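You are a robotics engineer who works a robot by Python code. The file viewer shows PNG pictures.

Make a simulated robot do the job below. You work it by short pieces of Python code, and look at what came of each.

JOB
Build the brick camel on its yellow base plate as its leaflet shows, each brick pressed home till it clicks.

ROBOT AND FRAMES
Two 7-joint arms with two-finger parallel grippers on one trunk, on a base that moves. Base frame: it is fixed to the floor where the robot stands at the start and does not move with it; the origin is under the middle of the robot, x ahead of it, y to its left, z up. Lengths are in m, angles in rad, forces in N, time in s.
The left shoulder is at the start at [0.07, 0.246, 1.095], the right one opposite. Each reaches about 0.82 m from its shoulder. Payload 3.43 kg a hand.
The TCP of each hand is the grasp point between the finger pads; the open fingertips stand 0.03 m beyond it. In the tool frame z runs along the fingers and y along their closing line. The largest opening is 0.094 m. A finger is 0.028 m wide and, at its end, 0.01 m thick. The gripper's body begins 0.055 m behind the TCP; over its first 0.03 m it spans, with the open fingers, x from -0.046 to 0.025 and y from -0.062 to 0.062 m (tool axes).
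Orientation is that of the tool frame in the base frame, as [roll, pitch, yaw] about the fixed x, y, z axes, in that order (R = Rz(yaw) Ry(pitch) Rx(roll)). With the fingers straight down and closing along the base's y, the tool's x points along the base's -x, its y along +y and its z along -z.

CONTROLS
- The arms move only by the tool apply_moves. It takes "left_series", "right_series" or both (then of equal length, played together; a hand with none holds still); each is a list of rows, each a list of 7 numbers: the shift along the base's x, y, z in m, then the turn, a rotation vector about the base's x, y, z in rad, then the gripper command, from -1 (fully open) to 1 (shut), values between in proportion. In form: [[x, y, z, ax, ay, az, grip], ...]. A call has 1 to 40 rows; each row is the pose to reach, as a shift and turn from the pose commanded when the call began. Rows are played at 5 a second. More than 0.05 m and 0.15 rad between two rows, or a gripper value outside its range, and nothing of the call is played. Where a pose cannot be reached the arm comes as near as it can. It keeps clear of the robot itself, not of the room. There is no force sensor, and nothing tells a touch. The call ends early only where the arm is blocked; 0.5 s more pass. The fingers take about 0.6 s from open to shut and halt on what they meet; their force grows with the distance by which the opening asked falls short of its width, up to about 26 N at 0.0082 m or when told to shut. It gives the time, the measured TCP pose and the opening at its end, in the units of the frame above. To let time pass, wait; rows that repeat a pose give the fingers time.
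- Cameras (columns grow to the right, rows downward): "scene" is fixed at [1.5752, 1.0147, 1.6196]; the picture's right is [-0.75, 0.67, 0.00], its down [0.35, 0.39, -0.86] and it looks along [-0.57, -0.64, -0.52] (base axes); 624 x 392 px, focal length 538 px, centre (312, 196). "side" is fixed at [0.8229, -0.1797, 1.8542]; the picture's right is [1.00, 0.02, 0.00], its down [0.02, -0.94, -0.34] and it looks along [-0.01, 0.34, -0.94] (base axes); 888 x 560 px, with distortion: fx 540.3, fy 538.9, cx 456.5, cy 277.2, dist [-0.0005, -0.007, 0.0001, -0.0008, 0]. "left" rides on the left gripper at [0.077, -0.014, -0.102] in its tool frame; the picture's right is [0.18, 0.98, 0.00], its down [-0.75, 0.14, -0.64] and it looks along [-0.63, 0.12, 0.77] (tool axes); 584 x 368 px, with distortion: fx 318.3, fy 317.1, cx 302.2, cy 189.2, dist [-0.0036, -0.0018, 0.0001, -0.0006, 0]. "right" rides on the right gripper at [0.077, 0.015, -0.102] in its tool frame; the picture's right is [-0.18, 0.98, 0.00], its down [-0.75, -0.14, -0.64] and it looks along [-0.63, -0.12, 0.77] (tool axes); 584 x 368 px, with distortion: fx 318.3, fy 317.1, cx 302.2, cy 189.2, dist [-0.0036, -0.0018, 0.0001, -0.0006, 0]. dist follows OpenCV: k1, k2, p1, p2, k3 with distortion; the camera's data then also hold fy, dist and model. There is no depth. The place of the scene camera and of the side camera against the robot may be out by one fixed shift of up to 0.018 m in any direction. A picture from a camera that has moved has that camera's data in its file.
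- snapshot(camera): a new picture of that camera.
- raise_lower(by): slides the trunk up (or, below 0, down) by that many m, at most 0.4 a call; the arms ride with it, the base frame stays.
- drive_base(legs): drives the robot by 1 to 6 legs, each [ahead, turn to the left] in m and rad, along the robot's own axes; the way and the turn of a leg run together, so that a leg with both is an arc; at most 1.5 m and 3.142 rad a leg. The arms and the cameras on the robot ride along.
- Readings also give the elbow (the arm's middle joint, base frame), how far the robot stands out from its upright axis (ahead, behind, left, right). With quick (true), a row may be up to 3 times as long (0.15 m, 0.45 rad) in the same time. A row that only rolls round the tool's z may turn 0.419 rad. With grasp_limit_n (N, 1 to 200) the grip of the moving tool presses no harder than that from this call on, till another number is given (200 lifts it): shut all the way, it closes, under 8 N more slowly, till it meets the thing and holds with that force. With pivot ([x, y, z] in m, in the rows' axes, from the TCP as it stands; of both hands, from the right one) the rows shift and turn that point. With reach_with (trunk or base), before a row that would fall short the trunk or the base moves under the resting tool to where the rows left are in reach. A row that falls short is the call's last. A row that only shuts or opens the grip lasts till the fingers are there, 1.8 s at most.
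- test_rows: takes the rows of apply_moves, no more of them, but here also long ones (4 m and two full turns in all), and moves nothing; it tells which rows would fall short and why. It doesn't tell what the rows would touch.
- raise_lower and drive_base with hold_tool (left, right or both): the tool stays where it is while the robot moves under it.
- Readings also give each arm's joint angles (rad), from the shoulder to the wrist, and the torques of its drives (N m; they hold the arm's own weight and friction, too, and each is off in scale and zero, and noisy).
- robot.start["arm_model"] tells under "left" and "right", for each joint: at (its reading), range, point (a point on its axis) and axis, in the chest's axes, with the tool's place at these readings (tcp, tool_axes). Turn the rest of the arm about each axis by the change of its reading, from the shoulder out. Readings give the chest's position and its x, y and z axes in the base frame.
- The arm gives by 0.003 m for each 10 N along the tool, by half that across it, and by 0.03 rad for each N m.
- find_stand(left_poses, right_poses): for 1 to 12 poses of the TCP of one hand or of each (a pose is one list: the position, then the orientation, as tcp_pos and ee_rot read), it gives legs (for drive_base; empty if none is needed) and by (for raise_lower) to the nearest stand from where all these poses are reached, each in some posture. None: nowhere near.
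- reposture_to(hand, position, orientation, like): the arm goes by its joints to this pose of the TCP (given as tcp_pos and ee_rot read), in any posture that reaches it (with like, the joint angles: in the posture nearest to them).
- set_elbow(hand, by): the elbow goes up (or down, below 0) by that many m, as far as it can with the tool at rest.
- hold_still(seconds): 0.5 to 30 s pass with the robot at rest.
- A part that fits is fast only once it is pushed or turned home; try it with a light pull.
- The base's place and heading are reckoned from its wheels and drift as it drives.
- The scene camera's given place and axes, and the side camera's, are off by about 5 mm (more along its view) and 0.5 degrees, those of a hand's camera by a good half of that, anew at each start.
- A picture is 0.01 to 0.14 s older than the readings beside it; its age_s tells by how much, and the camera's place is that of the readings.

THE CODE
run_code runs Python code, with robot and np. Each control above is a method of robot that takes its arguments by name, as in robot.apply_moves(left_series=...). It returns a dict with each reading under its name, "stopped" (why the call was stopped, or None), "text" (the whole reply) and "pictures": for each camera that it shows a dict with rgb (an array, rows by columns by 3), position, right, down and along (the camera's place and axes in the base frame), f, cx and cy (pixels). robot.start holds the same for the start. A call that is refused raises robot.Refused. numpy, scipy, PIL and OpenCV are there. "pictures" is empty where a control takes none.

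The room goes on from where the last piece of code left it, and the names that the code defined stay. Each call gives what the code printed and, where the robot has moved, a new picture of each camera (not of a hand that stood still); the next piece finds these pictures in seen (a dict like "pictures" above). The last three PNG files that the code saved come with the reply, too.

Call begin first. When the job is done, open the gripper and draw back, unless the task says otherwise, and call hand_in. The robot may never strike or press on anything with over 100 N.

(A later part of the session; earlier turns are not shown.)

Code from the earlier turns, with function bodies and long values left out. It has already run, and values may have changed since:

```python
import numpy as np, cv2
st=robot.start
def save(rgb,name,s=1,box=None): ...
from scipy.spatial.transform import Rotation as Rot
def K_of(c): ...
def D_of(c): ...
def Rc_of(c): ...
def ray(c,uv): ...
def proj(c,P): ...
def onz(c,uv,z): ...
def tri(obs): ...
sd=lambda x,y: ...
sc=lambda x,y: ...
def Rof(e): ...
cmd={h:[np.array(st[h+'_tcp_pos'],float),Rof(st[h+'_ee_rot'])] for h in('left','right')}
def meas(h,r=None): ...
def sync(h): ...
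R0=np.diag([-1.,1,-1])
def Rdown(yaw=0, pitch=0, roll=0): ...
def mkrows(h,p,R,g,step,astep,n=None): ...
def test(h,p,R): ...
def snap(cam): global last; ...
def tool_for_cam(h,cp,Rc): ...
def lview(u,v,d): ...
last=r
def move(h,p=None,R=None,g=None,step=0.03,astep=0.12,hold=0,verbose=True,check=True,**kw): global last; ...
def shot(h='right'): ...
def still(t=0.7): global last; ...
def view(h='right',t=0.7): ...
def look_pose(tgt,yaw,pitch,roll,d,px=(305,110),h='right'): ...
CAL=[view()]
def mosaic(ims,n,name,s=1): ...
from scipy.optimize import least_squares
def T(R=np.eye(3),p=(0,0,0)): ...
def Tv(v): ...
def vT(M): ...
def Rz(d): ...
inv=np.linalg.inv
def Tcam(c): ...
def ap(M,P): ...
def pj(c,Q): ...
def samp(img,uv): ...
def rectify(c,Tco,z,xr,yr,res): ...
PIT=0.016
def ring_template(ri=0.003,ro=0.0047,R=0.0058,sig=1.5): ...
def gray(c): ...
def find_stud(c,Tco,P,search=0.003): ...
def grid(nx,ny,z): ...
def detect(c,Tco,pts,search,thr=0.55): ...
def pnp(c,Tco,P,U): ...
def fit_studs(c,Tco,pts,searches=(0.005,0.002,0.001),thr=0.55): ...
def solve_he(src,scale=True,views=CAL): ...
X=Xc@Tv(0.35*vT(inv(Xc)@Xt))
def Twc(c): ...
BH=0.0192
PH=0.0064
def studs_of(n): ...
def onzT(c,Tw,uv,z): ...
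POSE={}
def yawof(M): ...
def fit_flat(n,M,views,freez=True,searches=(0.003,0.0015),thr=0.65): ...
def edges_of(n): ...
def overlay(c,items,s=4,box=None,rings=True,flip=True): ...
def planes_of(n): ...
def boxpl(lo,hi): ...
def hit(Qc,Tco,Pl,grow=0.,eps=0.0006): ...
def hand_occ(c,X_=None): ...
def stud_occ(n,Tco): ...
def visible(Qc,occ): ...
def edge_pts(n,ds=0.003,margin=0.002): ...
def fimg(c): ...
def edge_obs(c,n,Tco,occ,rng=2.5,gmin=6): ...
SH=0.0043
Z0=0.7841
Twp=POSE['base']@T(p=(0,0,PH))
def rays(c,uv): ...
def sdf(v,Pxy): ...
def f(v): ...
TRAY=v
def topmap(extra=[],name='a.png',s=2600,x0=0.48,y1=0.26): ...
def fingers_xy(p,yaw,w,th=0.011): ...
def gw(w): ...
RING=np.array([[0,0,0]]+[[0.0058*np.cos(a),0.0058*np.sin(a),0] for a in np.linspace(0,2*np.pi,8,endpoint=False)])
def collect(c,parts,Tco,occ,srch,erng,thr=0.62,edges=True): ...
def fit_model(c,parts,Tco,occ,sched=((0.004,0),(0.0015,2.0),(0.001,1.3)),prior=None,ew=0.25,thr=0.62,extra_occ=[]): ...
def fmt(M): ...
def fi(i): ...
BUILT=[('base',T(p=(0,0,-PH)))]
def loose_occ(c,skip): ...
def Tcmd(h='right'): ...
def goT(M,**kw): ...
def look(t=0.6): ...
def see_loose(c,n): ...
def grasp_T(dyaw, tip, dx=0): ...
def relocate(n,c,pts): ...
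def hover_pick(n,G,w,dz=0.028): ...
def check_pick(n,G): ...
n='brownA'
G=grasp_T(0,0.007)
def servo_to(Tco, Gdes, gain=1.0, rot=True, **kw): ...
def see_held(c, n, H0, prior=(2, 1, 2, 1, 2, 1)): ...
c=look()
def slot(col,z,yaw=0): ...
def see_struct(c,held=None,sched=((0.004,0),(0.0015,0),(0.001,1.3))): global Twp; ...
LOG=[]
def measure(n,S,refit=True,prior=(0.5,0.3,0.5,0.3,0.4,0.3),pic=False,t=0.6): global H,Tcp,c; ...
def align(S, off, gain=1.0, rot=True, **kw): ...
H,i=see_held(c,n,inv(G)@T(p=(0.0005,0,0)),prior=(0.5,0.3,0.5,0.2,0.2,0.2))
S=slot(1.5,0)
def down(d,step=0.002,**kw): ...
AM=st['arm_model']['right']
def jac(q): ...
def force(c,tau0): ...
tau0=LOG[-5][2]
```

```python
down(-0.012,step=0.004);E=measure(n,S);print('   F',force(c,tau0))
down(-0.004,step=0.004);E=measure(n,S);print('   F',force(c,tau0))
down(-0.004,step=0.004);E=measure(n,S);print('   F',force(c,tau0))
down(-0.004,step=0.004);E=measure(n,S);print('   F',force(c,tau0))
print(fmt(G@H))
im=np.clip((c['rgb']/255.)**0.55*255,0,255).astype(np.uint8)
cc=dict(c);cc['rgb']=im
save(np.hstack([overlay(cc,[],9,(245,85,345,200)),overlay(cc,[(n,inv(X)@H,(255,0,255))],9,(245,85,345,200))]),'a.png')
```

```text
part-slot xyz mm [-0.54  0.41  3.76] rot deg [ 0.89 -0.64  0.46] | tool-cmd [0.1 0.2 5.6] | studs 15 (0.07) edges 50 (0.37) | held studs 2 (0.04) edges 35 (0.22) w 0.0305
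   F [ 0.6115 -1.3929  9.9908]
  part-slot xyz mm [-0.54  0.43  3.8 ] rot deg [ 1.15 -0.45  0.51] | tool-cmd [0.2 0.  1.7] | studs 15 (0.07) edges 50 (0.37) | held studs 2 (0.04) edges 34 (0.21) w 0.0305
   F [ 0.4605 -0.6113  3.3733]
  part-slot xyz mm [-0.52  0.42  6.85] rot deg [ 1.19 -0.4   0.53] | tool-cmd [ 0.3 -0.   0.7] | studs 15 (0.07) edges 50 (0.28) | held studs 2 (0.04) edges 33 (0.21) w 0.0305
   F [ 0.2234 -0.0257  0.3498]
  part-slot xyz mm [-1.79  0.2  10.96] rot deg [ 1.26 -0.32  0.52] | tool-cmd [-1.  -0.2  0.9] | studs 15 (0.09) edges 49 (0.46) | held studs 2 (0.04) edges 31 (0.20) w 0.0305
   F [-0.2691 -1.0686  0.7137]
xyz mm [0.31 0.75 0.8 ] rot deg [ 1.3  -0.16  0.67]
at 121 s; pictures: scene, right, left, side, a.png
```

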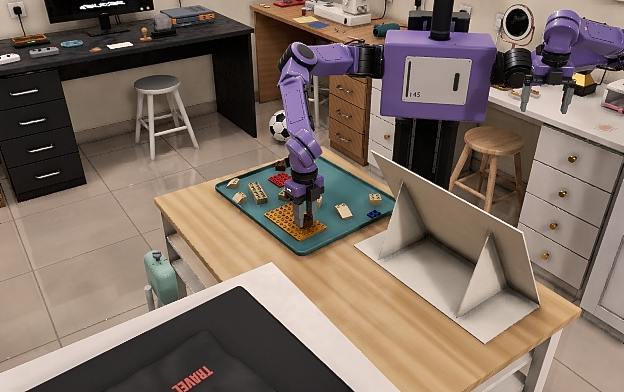

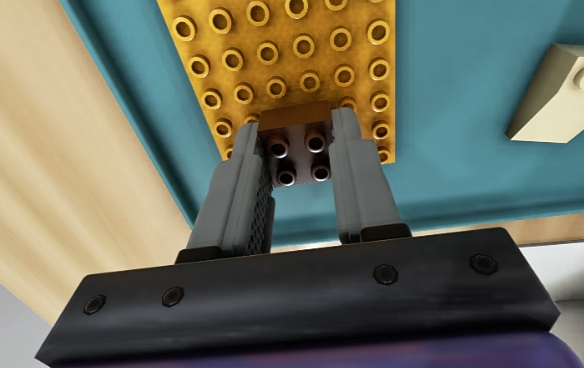

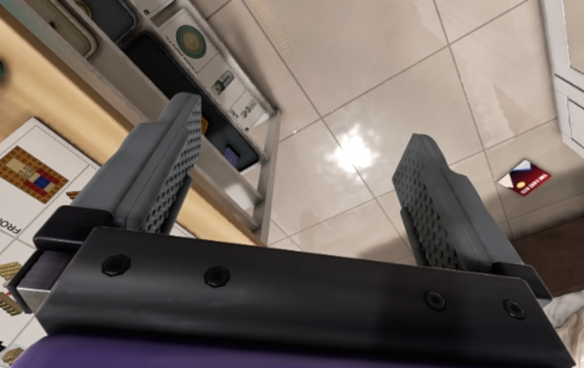

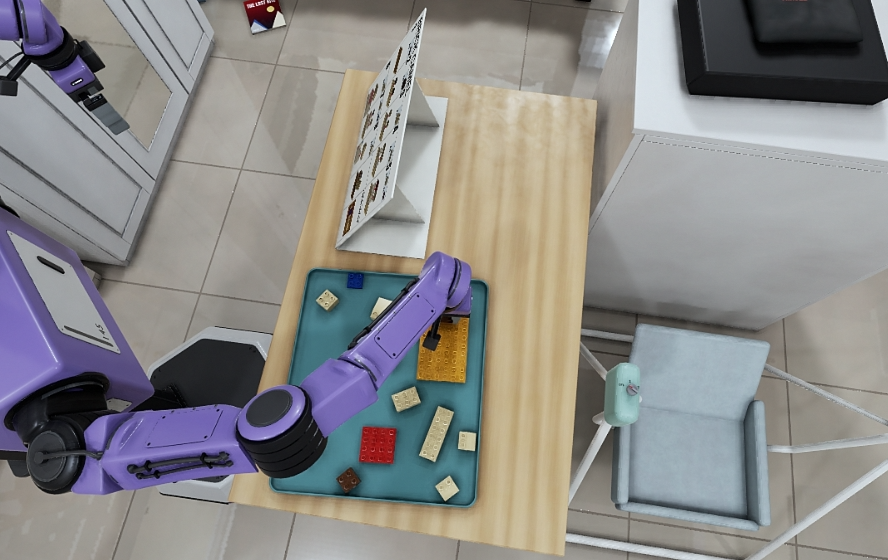

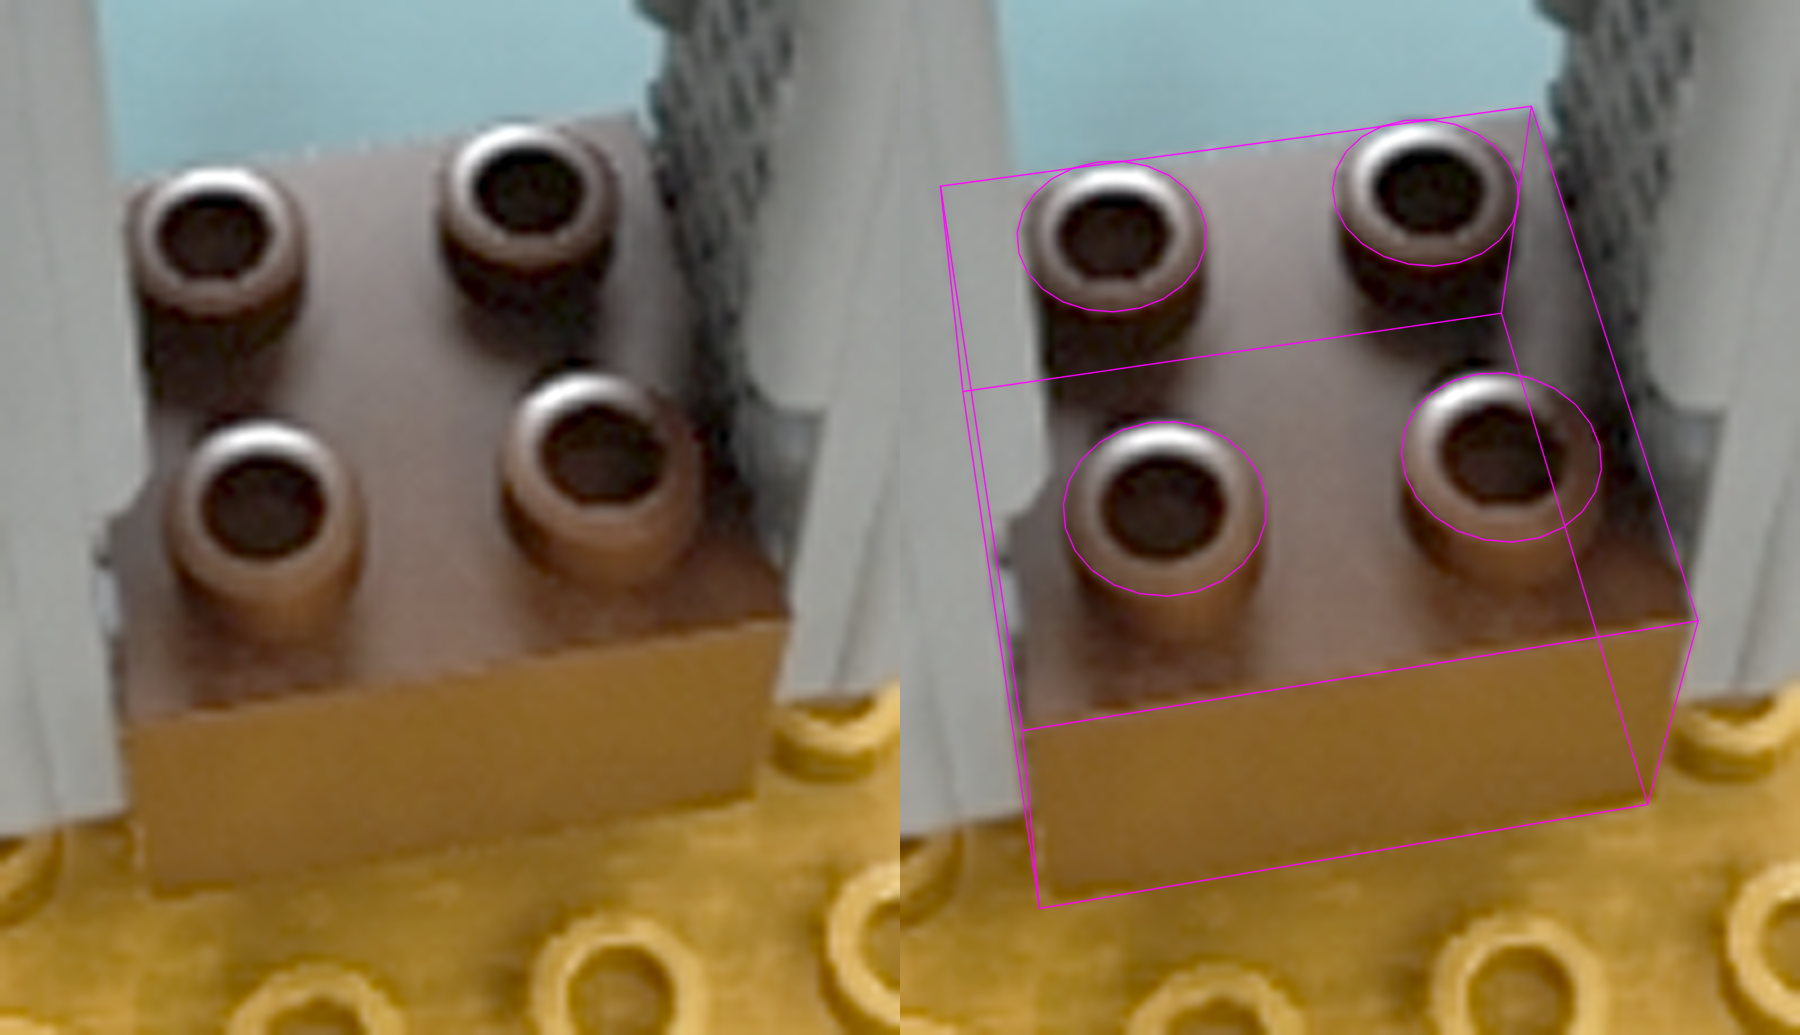

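```python
def studs_only(c,n,Tco,prior,thr=0.45,which=None):
    pts=studs_of(n); T0=Tco.copy(); sc_=np.r_[[1e-3]*3,[np.pi/180]*3];x=np.zeros(6);prior=np.array(prior,float)
    if which is not None: pts=pts[which]
    for s in(0.002,0.001):
        I,U,Sc=detect(c,T0@Tv(x*sc_),pts,s,thr)
        f=lambda x:np.r_[(pj(c,ap(T0@Tv(x*sc_),pts[I]))-U).ravel()/0.1,x/prior]
        so=least_squares(f,x,loss='soft_l1');x=so.x
    return T0@Tv(x*sc_),Sc,so.fun[:-6]*0.1
Tco,Sc,r=studs_only(c,n,inv(X)@inv(G),[3,3,3,.05,.3,.05]);print(fmt(G@X@Tco),Sc,r)
H0=inv(G)@T(p=(0.00065,0,0.0002))
H,i=see_held(c,n,H0,prior=(1,1,1,.05,.2,.05));print(fmt(G@H),fi(i))
H=H0
E=measure(n,S,refit=False)
for z in (0.008,0.006):
    align(S,(0,0,z));E=measure(n,S,refit=False)
for k in range(3):
    down(0.0015);E=measure(n,S,refit=False);print('   F',force(c,tau0))
```

```text
xyz mm [-0.13  0.21  1.39] rot deg [ 0.   -0.02 -0.  ] [0.6681 0.7607 0.5995 0.6047] [-0.0886  0.0228  0.0837 -0.0293  0.2008 -0.0147 -0.1776  0.0212]
xyz mm [0.47 0.09 0.4 ] rot deg [ 0.    0.02 -0.  ] studs 2 (0.04) edges 30 (0.39)
  part-slot xyz mm [-1.39 -0.53 10.27] rot deg [-0.04 -0.16 -0.14] | tool-cmd [-0.9 -0.2  0.8] | studs 15 (0.08) edges 49 (0.46) | held  w 0.0305
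  part-slot xyz mm [0.81 0.06 7.23] rot deg [-0.11 -0.23 -0.19] | tool-cmd [-0.3 -0.1  0. ] | studs 14 (0.07) edges 49 (0.47) | held  w 0.0305
  part-slot xyz mm [0.12 0.57 6.06] rot deg [ 0.03 -0.15 -0.15] | tool-cmd [-0.2  0.5  0.1] | studs 15 (0.09) edges 50 (0.19) | held  w 0.0305
  part-slot xyz mm [0.24 0.48 4.61] rot deg [ 0.02 -0.15 -0.16] | tool-cmd [-0.1  0.4  0.1] | studs 15 (0.07) edges 50 (0.26) | held  w 0.0305
   F [ 0.1975 -0.276   0.1018]
  part-slot xyz mm [-0.02 -0.3   3.12] rot deg [-0.01 -0.23 -0.15] | tool-cmd [-0.4 -0.4  0.1] | studs 15 (0.08) edges 50 (0.38) | held  w 0.0305
   F [ 0.062  -0.5557  0.4537]
  part-slot xyz mm [ 0.05 -0.31  3.25] rot deg [ 0.12 -0.02 -0.15] | tool-cmd [-0.2 -0.5  1.8] | studs 15 (0.09) edges 50 (0.38) | held  w 0.0305
   F [-0.8855 -1.1393  4.2536]
at 127 s; pictures: scene, right, side
```

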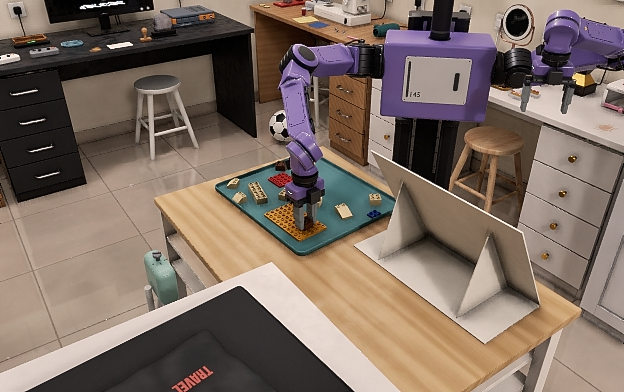

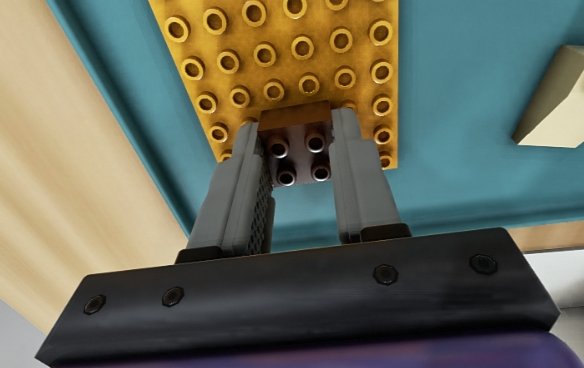

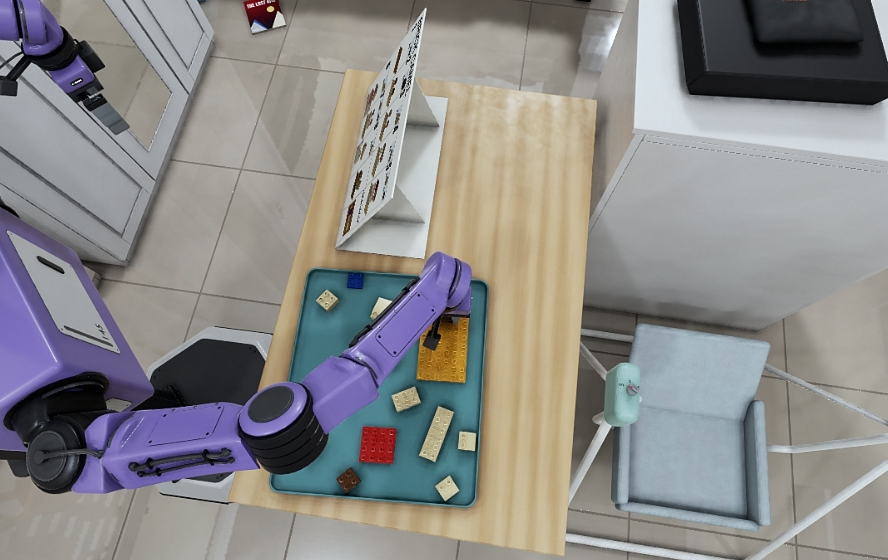

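```python
down(-0.001)
move('right',g=gw(0.046),hold=1)
move('right',cmd['right'][0]+[0,0,0.05],step=0.015)
def inspect(poses,tgt):
    V=[]
    for a in poses:
        p,R=look_pose(tgt,*a,px=(305,105));move('right',p,R,g=-1,verbose=False,astep=0.14);c=look();V.append(c)
    return V
def fit_multi(V,n,S,others=None,edges=True):
    global Twp
    others=BUILT if others is None else others
    sc_=np.r_[[1e-3]*3,[np.pi/180]*3];x=np.zeros(6)
    for c in V:
        Tcp=inv(c['Tw'])@Twp
        occ=hand_occ(c)+[(Tcp@S,planes_of(n))]+stud_occ(n,Tcp@S)
        c['Tcp'],i=fit_model(c,others,Tcp,occ,thr=0.7,ew=0.1,sched=((0.004,0),(0.0015,0),(0.001,0)))
    for srch,er in((0.003,0),(0.001,1.5),(0.001,1.2)):
        ob=[collect(c,[(n,np.eye(4))],c['Tcp']@S@Tv(x*sc_),hand_occ(c)+[(c['Tcp']@M,planes_of(m)) for m,M in others],srch,er,0.5,edges=edges and er>0) for c in V]
        def f(x):
            o=[x/10]
            for c,(SP,SU,EP,EU,EN) in zip(V,ob):
                M=c['Tcp']@S@Tv(x*sc_)
                o+=[(pj(c,ap(M,SP))-SU).ravel()/0.1,((pj(c,ap(M,EP))-EU)*EN).sum(1)/0.1*0.12]
            return np.concatenate(o)
        x=least_squares(f,x,loss='soft_l1').x
    print(n,'vs slot',fmt(Tv(x*sc_)),'studs',[len(o[0]) for o in ob])
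    return S@Tv(x*sc_)
V=inspect([(86,15,0,0.19),(10,20,0,0.19),(-45,10,0,0.19)],(Twp@S)[:3,3]+[0,0,0.01])
M=fit_multi(V,n,S);M=fit_multi(V,n,S,edges=False)
for cc in V: print(fmt(inv(Twp)@cc['Tw']@cc['Tcp']))
save(np.hstack([overlay(V[1],[],7,(245,50,365,160)),overlay(V[1],[(n,V[1]['Tcp']@M,(255,0,255))],7,(245,50,365,160))]),'a.png')
```

```text
right t 128.7 pos [0.8045 0.1183 0.8306] err mm [0.  1.  0.8] rot err deg [ 0.06  0.04 -0.26] w 0.0454
right t 130.2 pos [0.804  0.1163 0.8815] err mm [-0.5 -1.   1.7] rot err deg [ 0.06  0.15 -0.26] w 0.0454
brownA vs slot xyz mm [-4.06 -1.1   3.52] rot deg [-3.44  6.96 -2.44] studs [2, 1, 3]
brownA vs slot xyz mm [ 0.16 -0.17  3.73] rot deg [-1.43 -1.55  0.15] studs [4, 4, 4]
xyz mm [-0.68  0.06  0.02] rot deg [-0.05  0.18  0.08]
xyz mm [-0.62  0.59 -0.83] rot deg [-0.03  0.02  0.08]
xyz mm [-0.62  0.57  0.86] rot deg [0.1  0.06 0.04]
at 138 s; pictures: scene, right, side, a.png
```

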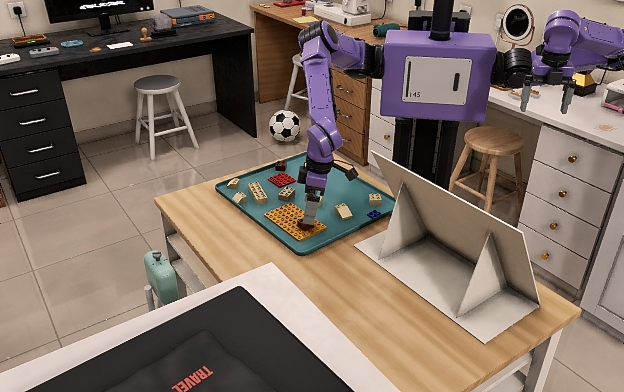

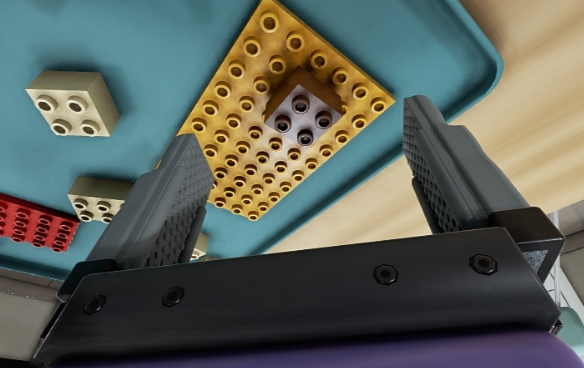

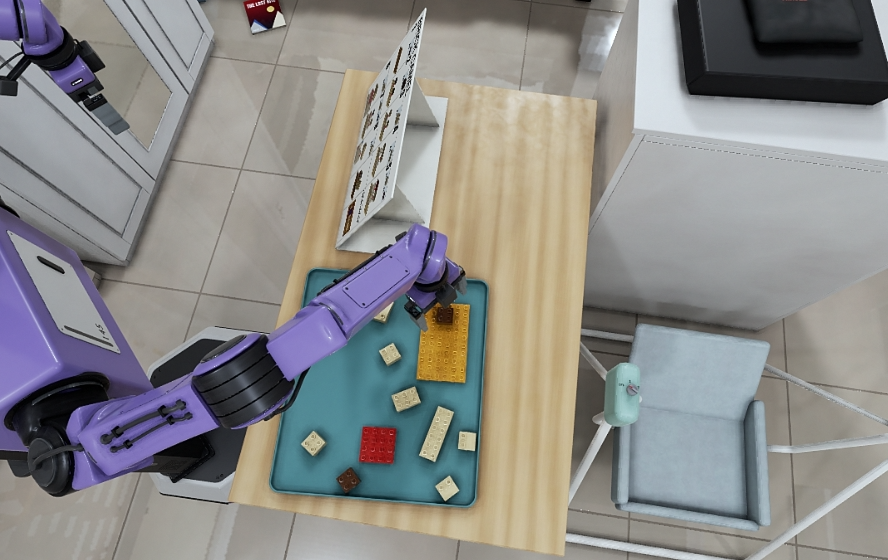

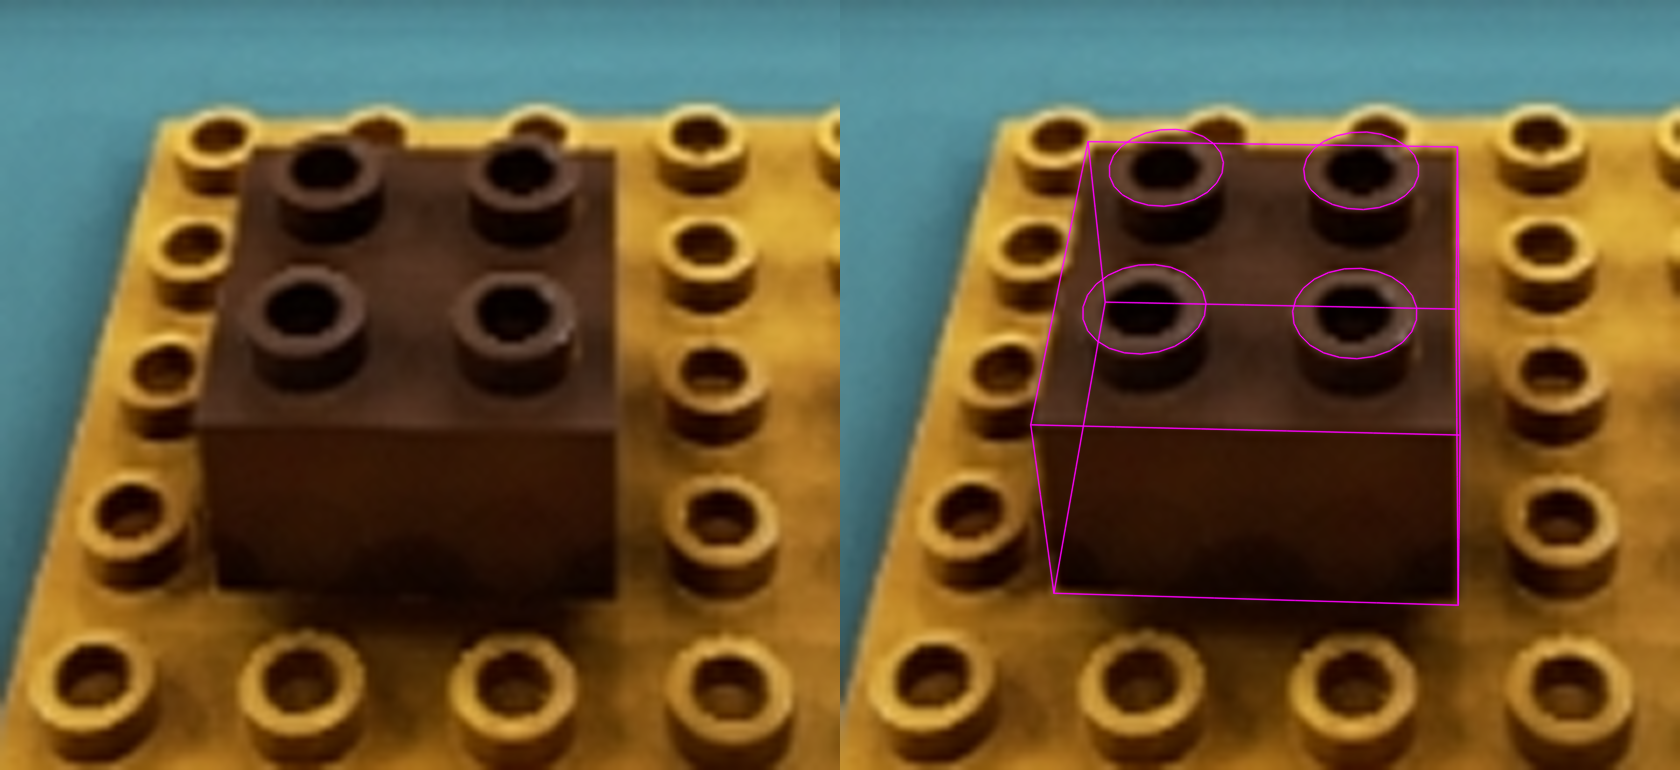

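```python
M=fit_multi(V,n,S@T(p=(0,0,0.0035)));M=fit_multi(V,n,S@T(p=(0,0,0.0035)),edges=False)
def upd_plate(V):
    global Twp
    D=np.mean([vT(inv(Twp)@cc['Tw']@cc['Tcp']) for cc in V],0)
    Twp=Twp@T(Rz(np.degrees(D[5])),[D[0],D[1],0]);POSE['base']=Twp@T(p=(0,0,-PH));print('plate',Twp[:3,3],yawof(Twp))
upd_plate(V)
def tip_pose(x,z,y=0): return T(Rdown(0),[x,y,z+0.03])
def measure_tip(x,ztop,extra=[],y=0):
    global c,Tcp
    c=look(0.5)
    occ=hand_occ(c)+[(inv(c['Tw'])@Twp@M_,planes_of(m)) for m,M_ in extra]
    Tcp,i=fit_model(c,BUILT,inv(c['Tw'])@Twp,occ,sched=((0.004,0),(0.0015,0),(0.001,0)),thr=0.7)
    E=inv(X@Tcp)@T(p=(0,0,0.03));e=E[:3,3]-[x,y,ztop]
    dev=(Twp@inv(X@Tcp))[:3,3]-cmd['right'][0]
    print('  tip-top mm',np.round(e*1000,2),'tilt',np.round(np.degrees(Rot.from_matrix(E[:3,:3]@R0.T).as_rotvec()),2),'tool-cmd',np.round(Twp[:3,:3].T@dev*1000,1),fi(i),'F',np.round(force(c,tau0),1))
    return e
ztop=BH+SH;x=S[0,3]
goT(Twp@tip_pose(x,ztop+0.05),g=1.0,astep=0.14)
goT(Twp@tip_pose(x,ztop+0.012),step=0.012)
e=measure_tip(x,ztop,[(n,M)])
servo_to(Tcp,tip_pose(x,ztop+0.007),verbose=False);e=measure_tip(x,ztop,[(n,M)]);tau0=c['tau']
for d in [0.003,0.003,0.005,0.005,0.004]:
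    down(d);e=measure_tip(x,ztop,[(n,M)])
    if e[2]<0.001: break
```

```text
brownA vs slot xyz mm [ 0.14 -0.14  0.25] rot deg [-1.38 -1.49  0.16] studs [4, 4, 4]
brownA vs slot xyz mm [ 0.17 -0.17  0.24] rot deg [-1.45 -1.58  0.17] studs [4, 4, 4]
plate [0.8012 0.0692 0.7905] 86.49548147807401
right t 141.5 pos [0.8022 0.1162 0.8953] err mm [-1.9 -0.9  1.3] rot err deg [0.29 0.07 0.11] w 0.0001
right t 142.9 pos [0.8028 0.1173 0.8578] err mm [-1.3  0.2  1.8] rot err deg [0.18 0.08 0.06] w 0.0001
  tip-top mm [-0.33  1.65 12.84] tilt [-0.03 -0.15 -0.05] tool-cmd [-0.4  1.7  0.8] studs 20 (0.05) edges 0 (0.00) F [ 1.7  0.3 -0.7]
  tip-top mm [ 0.45 -0.45  6.52] tilt [ 0.01 -0.22 -0.05] tool-cmd [-0.1  1.2  0.4] studs 20 (0.05) edges 0 (0.00) F [ 1.3 -0.4 -0.4]
  tip-top mm [ 0.22 -1.21  3.41] tilt [ 0.04 -0.16 -0.05] tool-cmd [-0.3  0.4  0.2] studs 20 (0.05) edges 0 (0.00) F [ 0.   0.5 -0.3]
  tip-top mm [ 0.57 -1.64  2.32] tilt [-0.14 -0.34 -0.11] tool-cmd [-0.   0.1  2.2] studs 20 (0.06) edges 0 (0.00) F [0.9 1.4 3.3]
  tip-top mm [ 0.6  -1.79  0.12] tilt [-0.02 -0.32 -0.05] tool-cmd [ 0.  -0.1  5. ] studs 20 (0.06) edges 0 (0.00) F [-1.6 -0.7  8.6]
at 149 s; pictures: scene, right, side
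```

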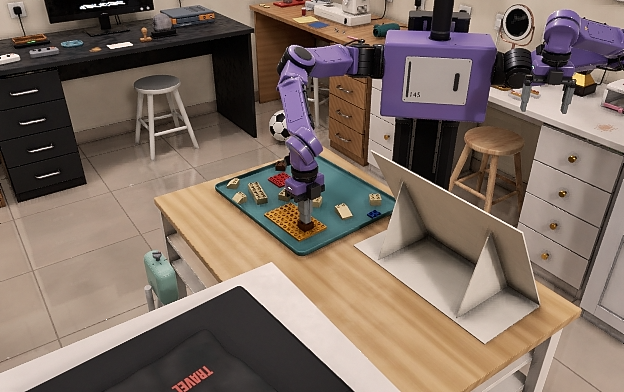

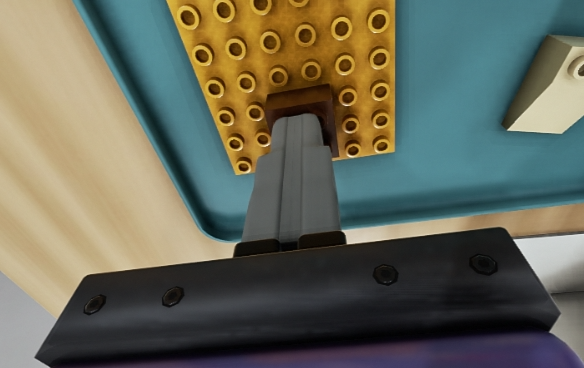

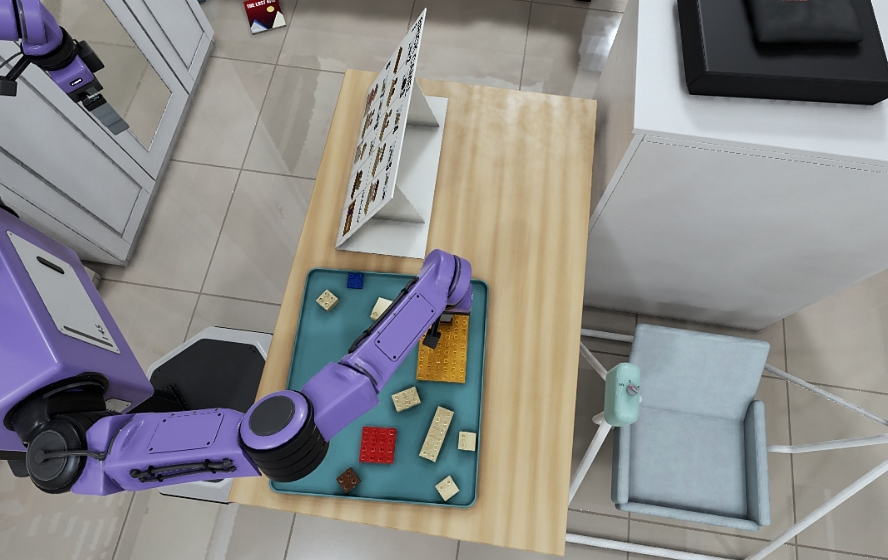

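```python
for d in [0.004,0.004,0.004]:
    down(d);e=measure_tip(x,ztop,[(n,S)])
down(-0.02,step=0.005);down(-0.04,step=0.02)
V=inspect([(86,15,0,0.19),(10,20,0,0.19)],(Twp@S)[:3,3]+[0,0,0.01])
M=fit_multi(V,n,S@T(p=(0,0,0.001)))
save(np.hstack([overlay(V[1],[],7,(245,50,365,160)),overlay(V[1],[(n,V[1]['Tcp']@S,(255,0,255))],7,(245,50,365,160))]),'a.png')
```

```text
tip-top mm [ 0.6  -1.69 -0.93] tilt [-0.16 -0.37 -0.05] tool-cmd [0.  0.1 7.9] studs 20 (0.06) edges 0 (0.00) F [-1.   0.  12.9]
  tip-top mm [ 0.62 -1.69 -0.95] tilt [-0.27 -0.22 -0.05] tool-cmd [ 0.1  0.1 11.9] studs 20 (0.05) edges 0 (0.00) F [-0.9 -1.1 20.5]
  tip-top mm [ 0.61 -1.68 -0.97] tilt [-0.4  -0.3  -0.06] tool-cmd [ 0.   0.2 15.9] studs 20 (0.06) edges 0 (0.00) F [-0.5 -1.3 26.8]
brownA vs slot xyz mm [ 0.33 -0.04 -1.15] rot deg [ 0.07 -0.85  0.27] studs [4, 4]
at 159 s; pictures: scene, right, side, a.png
```

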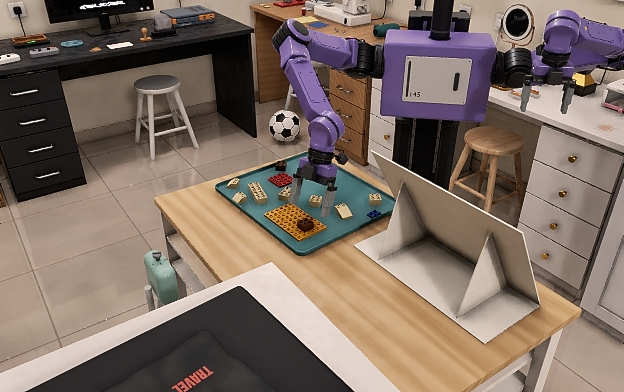

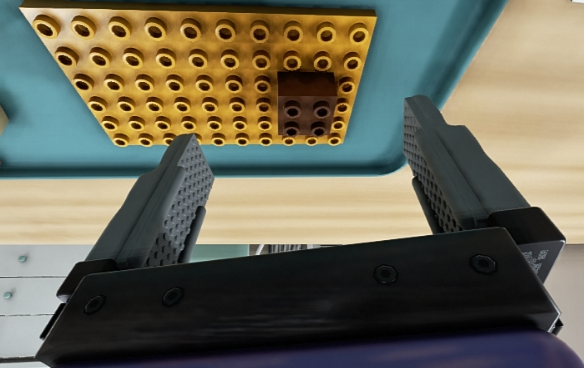

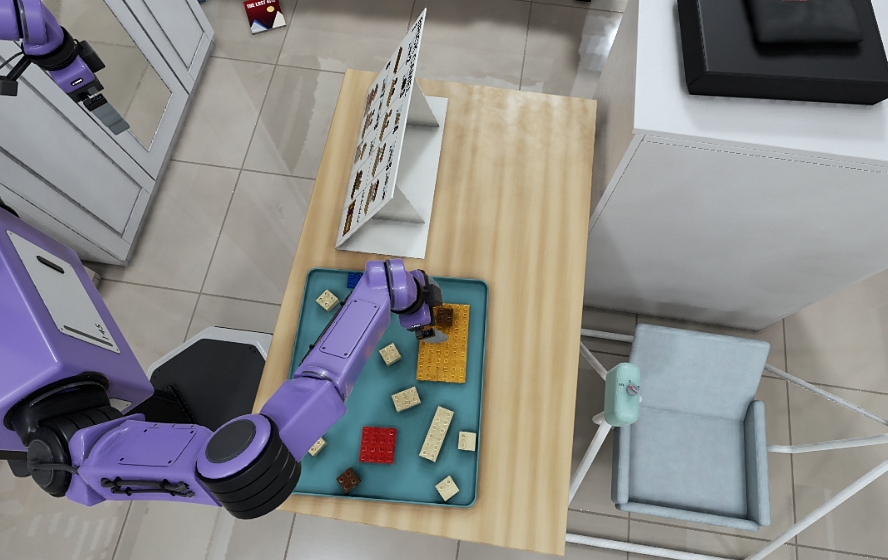

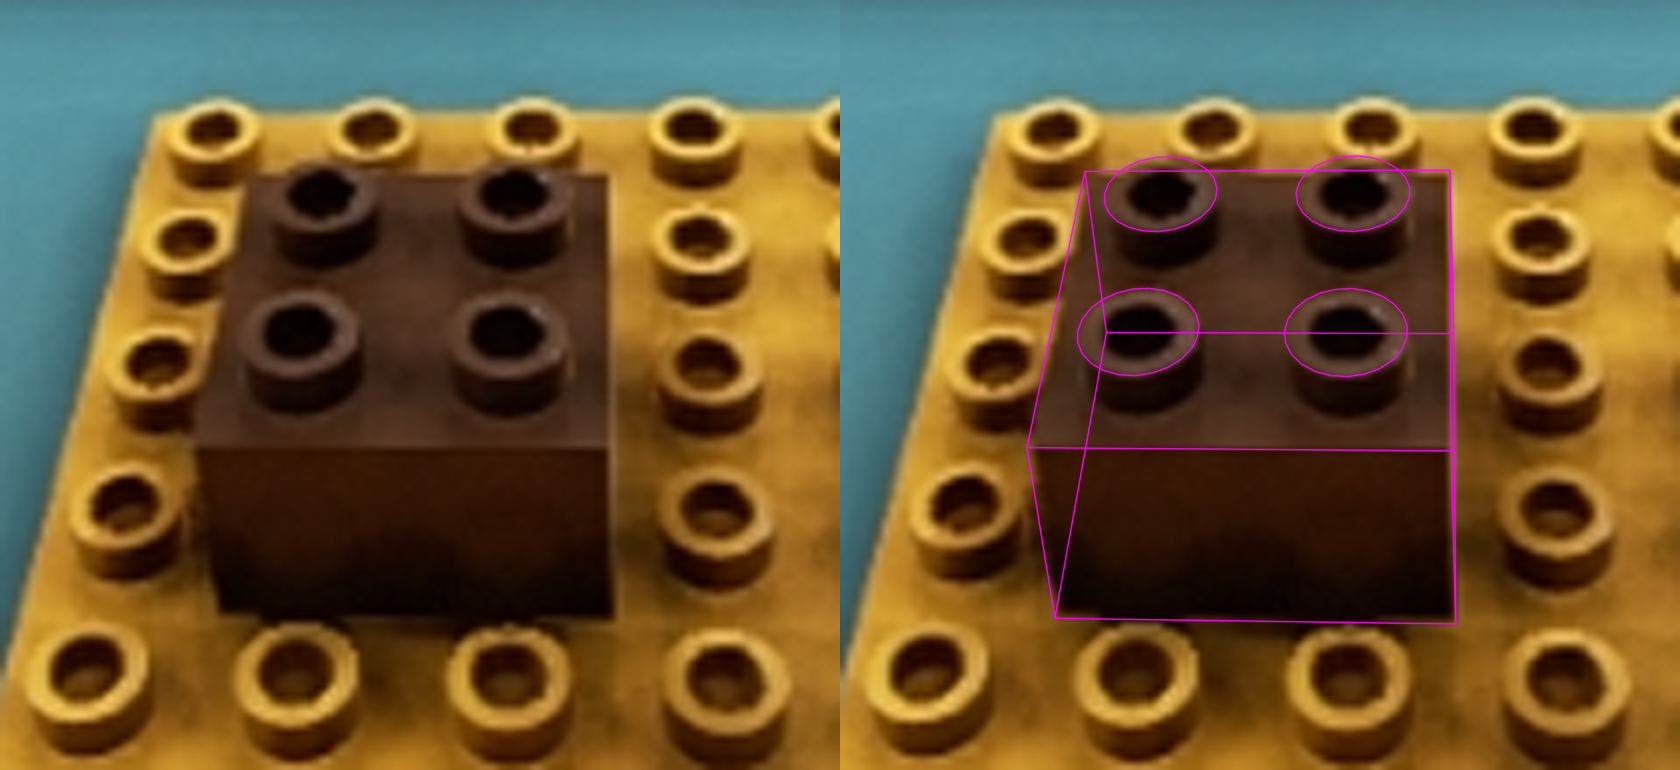

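```python
BUILT.append(('brownA',S));PLACED={'brownA':S};del POSE['brownA']
def test_single(c,n,Tco):
    out=[]
    try:
        A,Sc,r=studs_only(c,n,Tco,[3,3,3,.05,.05,.3])
    except Exception as ex: return
    if len(Sc)<len(studs_of(n)): return
    B,i=fit_model(c,[(n,np.eye(4))],Tco,hand_occ(c),prior=[3,3,3,.05,.05,.3],sched=((0.002,0),(0.001,1.5)))
    d=np.linalg.norm(Tco[:3,3])
    print(n,'dist %.3f'%d,'studs-only dz %.2f'%((inv(Tco)@A)[2,3]*1000),'with edges dz %.2f'%((inv(Tco)@B)[2,3]*1000),'res %.2f'%np.abs(r).mean(),np.round(Sc,2)[:4])
for cc in V: test_single(cc,'brownA',cc['Tcp']@S)
for cc in CAL: cc['Tw']=T(Rz(86.43),[0.8016,0.0698,0.7913])@inv(cc['Tcp'])
for m in ['tanB','b23','slope3','blue']:
    for cc in CAL: test_single(cc,m,inv(cc['Tw'])@POSE[m])
```

```text
brownA dist 0.199 studs-only dz 2.07 with edges dz 1.09 res 0.05 [0.75 0.74 0.66 0.71]
brownA dist 0.198 studs-only dz 0.57 with edges dz -0.69 res 0.04 [0.73 0.91 0.71 0.92]
tanB dist 0.255 studs-only dz 0.23 with edges dz -0.33 res 0.03 [0.92 0.92 0.89 0.9 ]
tanB dist 0.244 studs-only dz -0.02 with edges dz -0.52 res 0.03 [0.9  0.91 0.89 0.91]
tanB dist 0.250 studs-only dz -0.14 with edges dz -1.45 res 0.02 [0.91 0.9  0.94 0.92]
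b23 dist 0.285 studs-only dz -0.40 with edges dz -0.96 res 0.03 [0.91 0.92 0.91 0.92]
b23 dist 0.248 studs-only dz -0.13 with edges dz -0.63 res 0.04 [0.9  0.88 0.89 0.87]
slope3 dist 0.276 studs-only dz 0.01 with edges dz -0.52 res 0.00 [0.9  0.91]
slope3 dist 0.278 studs-only dz 0.22 with edges dz -2.26 res 0.02 [0.89 0.91]
slope3 dist 0.304 studs-only dz -0.79 with edges dz -0.32 res 0.01 [0.88 0.9 ]
slope3 dist 0.341 studs-only dz -0.43 with edges dz 0.43 res 0.05 [0.85 0.87]
slope3 dist 0.296 studs-only dz 1.00 with edges dz -0.07 res 0.01 [0.93 0.95]
blue dist 0.337 studs-only dz 1.21 with edges dz 0.19 res 0.04 [0.9  0.89 0.88 0.87]
blue dist 0.367 studs-only dz 0.65 with edges dz -0.42 res 0.03 [0.88 0.88 0.89 0.88]
at 159 s; pictures: none, as the robot has not moved
```

```python
def vis_studs(c,n,Tco,occ,r=1.0):
    st_=studs_of(n);Q=ap(Tco,(st_[:,None]+r*RING[None]).reshape(-1,3))
    return np.nonzero(visible(Q,occ).reshape(len(st_),-1).all(1))[0]
def floor_fix(c,verbose=True):
    # joint fit: camera height and tilt over the tray floor, every piece free in x, y, yaw
    ob=[]
    for m,M in POSE.items():
        if m.startswith('brown') : continue
        Tco=inv(c['Tw'])@M
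        occ=hand_occ(c)+loose_occ(c,[m])+[(inv(c['Tw'])@Twp@M2,planes_of(m2)) for m2,M2 in BUILT[1:]]
        w=vis_studs(c,m,Tco,occ)
        if len(w)<2: continue
        pts=studs_of(m)[w];I,U,Sc=detect(c,Tco,pts,0.0035,0.8)
        if len(I)>=2: ob.append((m,pts[I],U))
    if not ob: return c['Tw']
    p0_=c['Tw'][:3,3]
    def cam(x): return T(Rot.from_rotvec(np.radians([x[1],x[2],0])).as_matrix()@c['Tw'][:3,:3],p0_+[0,0,x[0]/1000])
    def f(x):
        Tc=inv(cam(x));o=[x[:3]/[0.6,0.12,0.12],x[3:]/10]
        for k,(m,P,U) in enumerate(ob):
            v=x[3+3*k:6+3*k];o.append((pj(c,ap(Tc@POSE[m]@T(Rz(v[2]),[v[0]/1000,v[1]/1000,0]),P))-U).ravel()/0.12)
        return np.concatenate(o)
    so=least_squares(f,np.zeros(3+3*len(ob)),loss='soft_l1')
    if verbose: print('   floor fix',np.round(so.x[:3],2),[(m,len(P),list(np.round(so.x[3+3*k:6+3*k],1))) for k,(m,P,U) in enumerate(ob)])
    return cam(so.x)
def check_pick(n,G,pic=True):
    c=look();c['Tw']=floor_fix(c)
    T0=inv(c['Tw'])@POSE[n];w=vis_studs(c,n,T0,hand_occ(c),0.8)
    pts=studs_of(n)[w];I,U,Sc=detect(c,T0,pts,0.005,0.5)
    if len(I)<2: raise RuntimeError('piece not seen')
    f=lambda v:(pj(c,ap(T0@T(Rz(v[2]),[v[0]/1000,v[1]/1000,0]),pts[I]))-U).ravel()
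    v=least_squares(f,np.zeros(3),loss='soft_l1',f_scale=0.3).x
    T1=T0@T(Rz(v[2]),[v[0]/1000,v[1]/1000,0])
    Tco,Sc,r=studs_only(c,n,T1,[3,3,0.05,.02,.02,3],which=w)
    print('  ',n,'moved',fmt(inv(T0)@Tco),'scores',np.round(Sc,2)[:4],'res %.2f'%np.abs(r).mean())
    print('   tool vs grasp',fmt(inv(X@Tco)@inv(G)))
    POSE[n]=c['Tw']@Tco;POSE[n]=T(Rz(yawof(POSE[n])),[*POSE[n][:2,3],Z0])
    if pic: save(overlay(c,[(n,Tco,(255,0,255))],4,(140,0,470,260)),'a.png')
    return c,Tco,Sc
n='brownB';G=T(p=(0,0.001,0))@grasp_T(0,0.012,dx=0.009)
M=POSE[n]@G
for F in fingers_xy(M[:3,3],yawof(POSE[n]),0.040): print(sdf(TRAY,F[:,:2])*1000)
c,Tco,i=hover_pick(n,G,0.040,dz=0.02)
```

```text
[-61.4942 -42.1927 -50.1615 -69.463 ]
[-32.5167 -13.2152  -5.2464 -24.5479]
right t 159.8 pos [0.7783 0.1101 0.9023] err mm [-0.4 -0.9  2.3] rot err deg [-0.08 -0.07 -0.09] w 0.0942
right t 162.4 pos [ 0.635  -0.1854  0.9061] err mm [-3.1  0.4  0. ] rot err deg [ 0.37 -0.22 -0.18] w 0.0392
right t 163.3 pos [ 0.6353 -0.1873  0.8465] err mm [-2.8 -1.5  0.4] rot err deg [ 0.03  0.02 -0.18] w 0.0392
   floor fix [ 0.22  0.02 -0.05] [('red', 4, [np.float64(-0.5), np.float64(-0.8), np.float64(-0.0)]), ('tanC', 4, [np.float64(-0.8), np.float64(-0.7), np.float64(0.2)])]
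   brownB moved xyz mm [-0.52 -0.46 -0.01] rot deg [ 0.    0.   -0.02] scores [0.88 0.88 0.71 0.75] res 0.06
   tool vs grasp xyz mm [-0.81  0.   20.57] rot deg [-0.09 -0.09 -0.24]
at 164 s; pictures: scene, right, side, a.png
```

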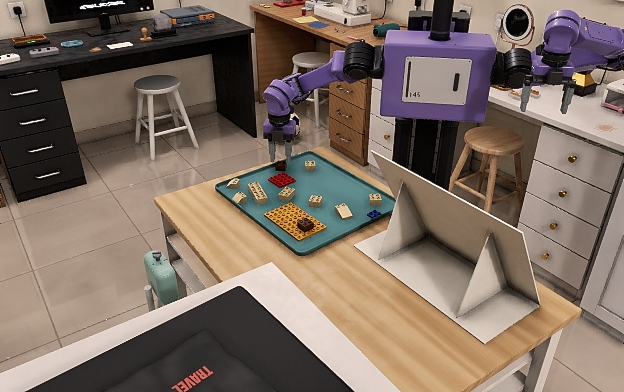

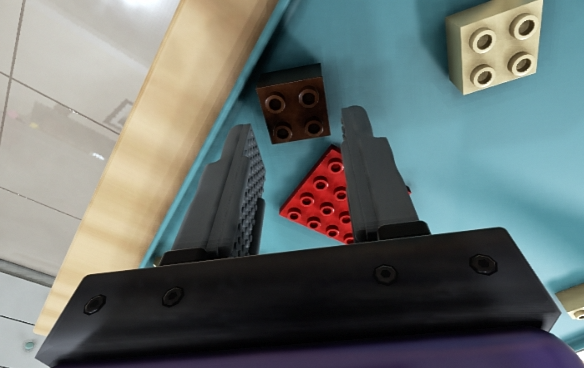

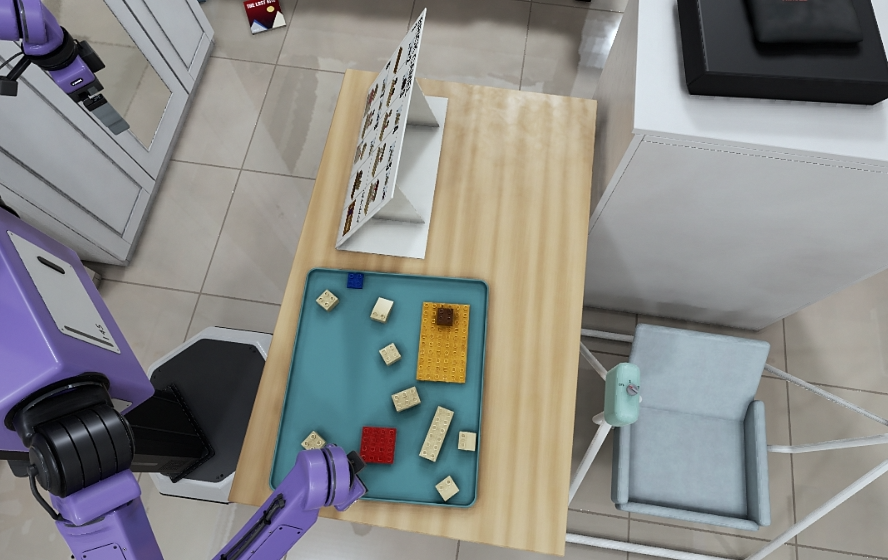

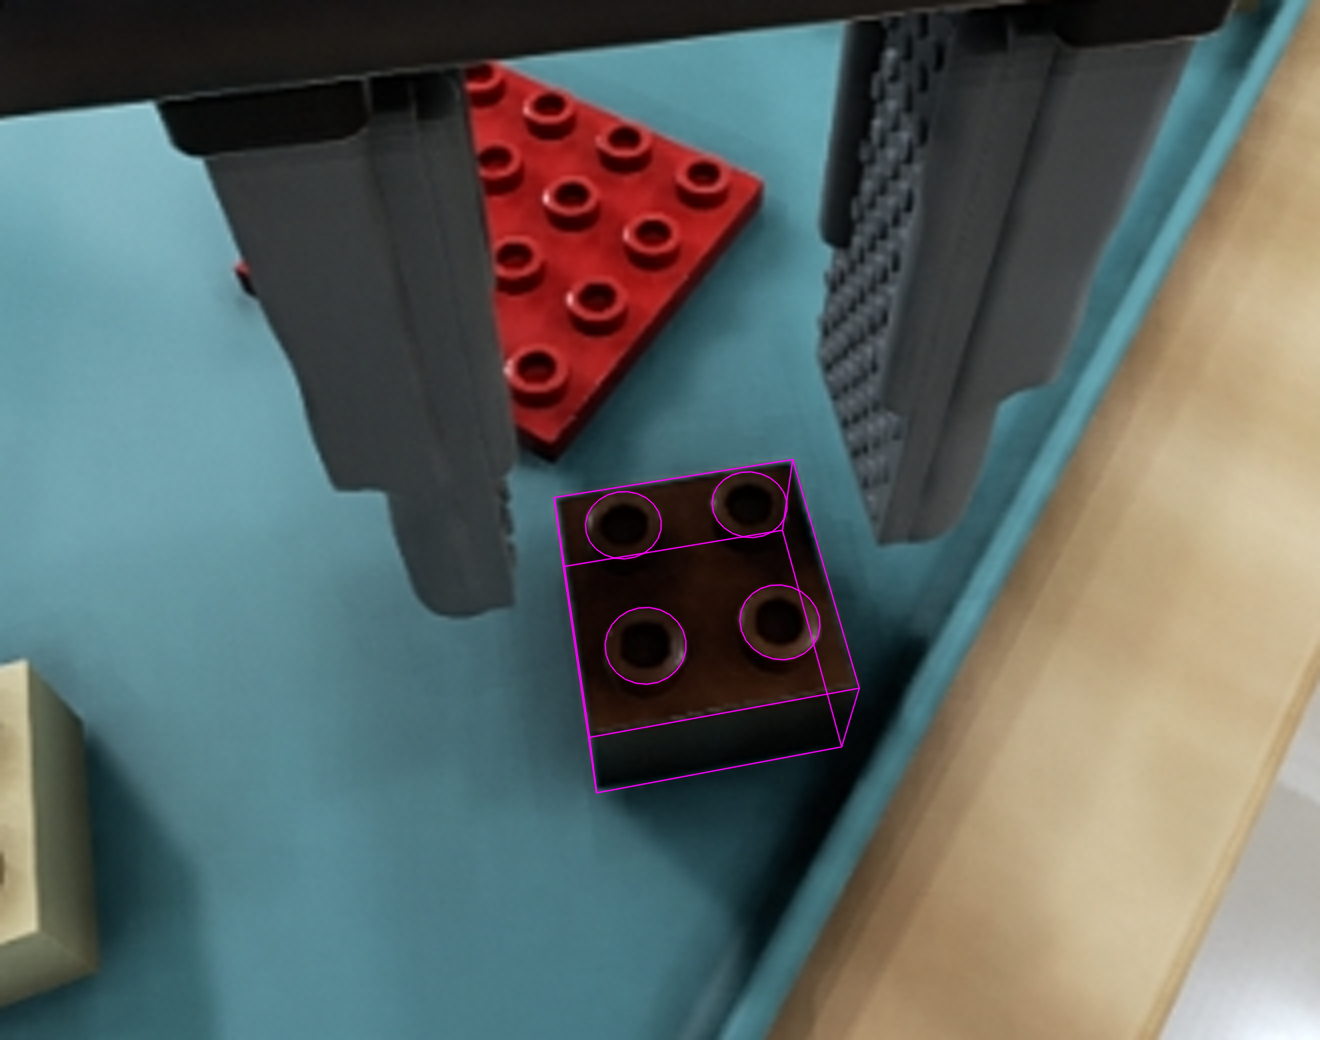

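```python
def close_on(n,G,Tco,width):
    global H,H0,c
    Hpre=X@Tco
    move('right',g=gw(width+0.003),verbose=False);move('right',g=1.0,hold=1,verbose=False)
    # in the fingers the piece is squared and centred; its height is that measured on the tray
    Hn=inv(G);Hn=T(Hn[:3,:3],[Hpre[0,3],0,Hpre[2,3]])
    c=look();Tc2,Sc,r=studs_only(c,n,inv(X)@Hn,[2,2,0.1,.1,.15,.3])
    print('  closed w',c['w'],'pre',fmt(G@Hpre),'| held',fmt(G@X@Tc2),np.round(Sc,2)[:4],'res %.2f'%np.abs(r).mean())
    H=X@Tc2
    move('right',cmd['right'][0]+[0,0,0.012],step=0.006,verbose=False)
    move('right',cmd['right'][0]+[0,0,0.05],step=0.02,verbose=False)
    c=look();Tc3,Sc,r=studs_only(c,n,inv(X)@H,[2,2,0.1,.1,.15,.3]);Tc4,_,r4=studs_only(c,n,inv(X)@H,[2,2,3,.1,.15,.3])
    print('  lifted w',c['w'],fmt(G@X@Tc3),np.round(Sc,2)[:4],'res %.2f'%np.abs(r).mean(),'| free z',fmt(G@X@Tc4))
    H=X@Tc3;H0=H.copy()
    save(overlay(c,[(n,inv(X)@H,(255,0,255))],5,(170,30,440,240)),'a.png')
G=T(p=(0,0.001,0))@grasp_T(0,0.012,dx=0.0105)
servo_to(Tco,T(p=(0,0,0.008))@G,step=0.006)
c,Tco,i=check_pick(n,G)
servo_to(Tco,G,step=0.004,rot=False)
c,Tco,i=check_pick(n,G);print(c['tau'])
close_on(n,G,Tco,0.032)
```

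```text
right t 164.8 pos [ 0.6367 -0.1847  0.8345] err mm [-3.2 -0.4  1. ] rot err deg [-0.11 -0.06 -0.02] w 0.0392
   floor fix [ 0.18  0.01 -0.01] [('red', 4, [np.float64(-0.0), np.float64(-0.6), np.float64(-0.1)]), ('tanC', 4, [np.float64(-0.6), np.float64(-0.1), np.float64(0.2)])]
   brownB moved xyz mm [ 0.04  0.51 -0.01] rot deg [0.   0.   0.29] scores [0.85 0.85 0.65 0.76] res 0.13
   tool vs grasp xyz mm [-0.03  0.38  7.92] rot deg [-0.04 -0.06 -0.03]
right t 166.1 pos [ 0.6386 -0.1845  0.828 ] err mm [-1.6  0.   2.4] rot err deg [-0.04 -0.15  0.09] w 0.0392
   floor fix [0.01 0.01 0.  ] [('red', 2, [np.float64(-0.3), np.float64(-0.2), np.float64(-0.4)]), ('tanC', 3, [np.float64(-1.1), np.float64(0.1), np.float64(0.1)])]
   brownB moved xyz mm [-0.54  0.07 -0.01] rot deg [ 0.    0.   -0.12] scores [0.82 0.83 0.64 0.66] res 0.09
   tool vs grasp xyz mm [ 1.17 -0.95  0.58] rot deg [-0.06 -0.02  0.08]
[ 2.42 -7.51  6.85  3.15 -0.05  0.01  0.04]
  closed w 0.0304 pre xyz mm [-1.17  0.95 -0.58] rot deg [ 0.06  0.02 -0.08] | held xyz mm [-1.15  1.19 -0.62] rot deg [ 0.02  0.09 -0.14] [0.8  0.78 0.56 0.48] res 0.13
  lifted w 0.0304 xyz mm [-1.16  1.26 -0.63] rot deg [0.05 0.12 0.04] [0.81 0.78 0.58] res 0.13 | free z xyz mm [-1.03  1.24 -0.86] rot deg [0.04 0.11 0.05]
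at 171 s; pictures: scene, right, side, a.png
```

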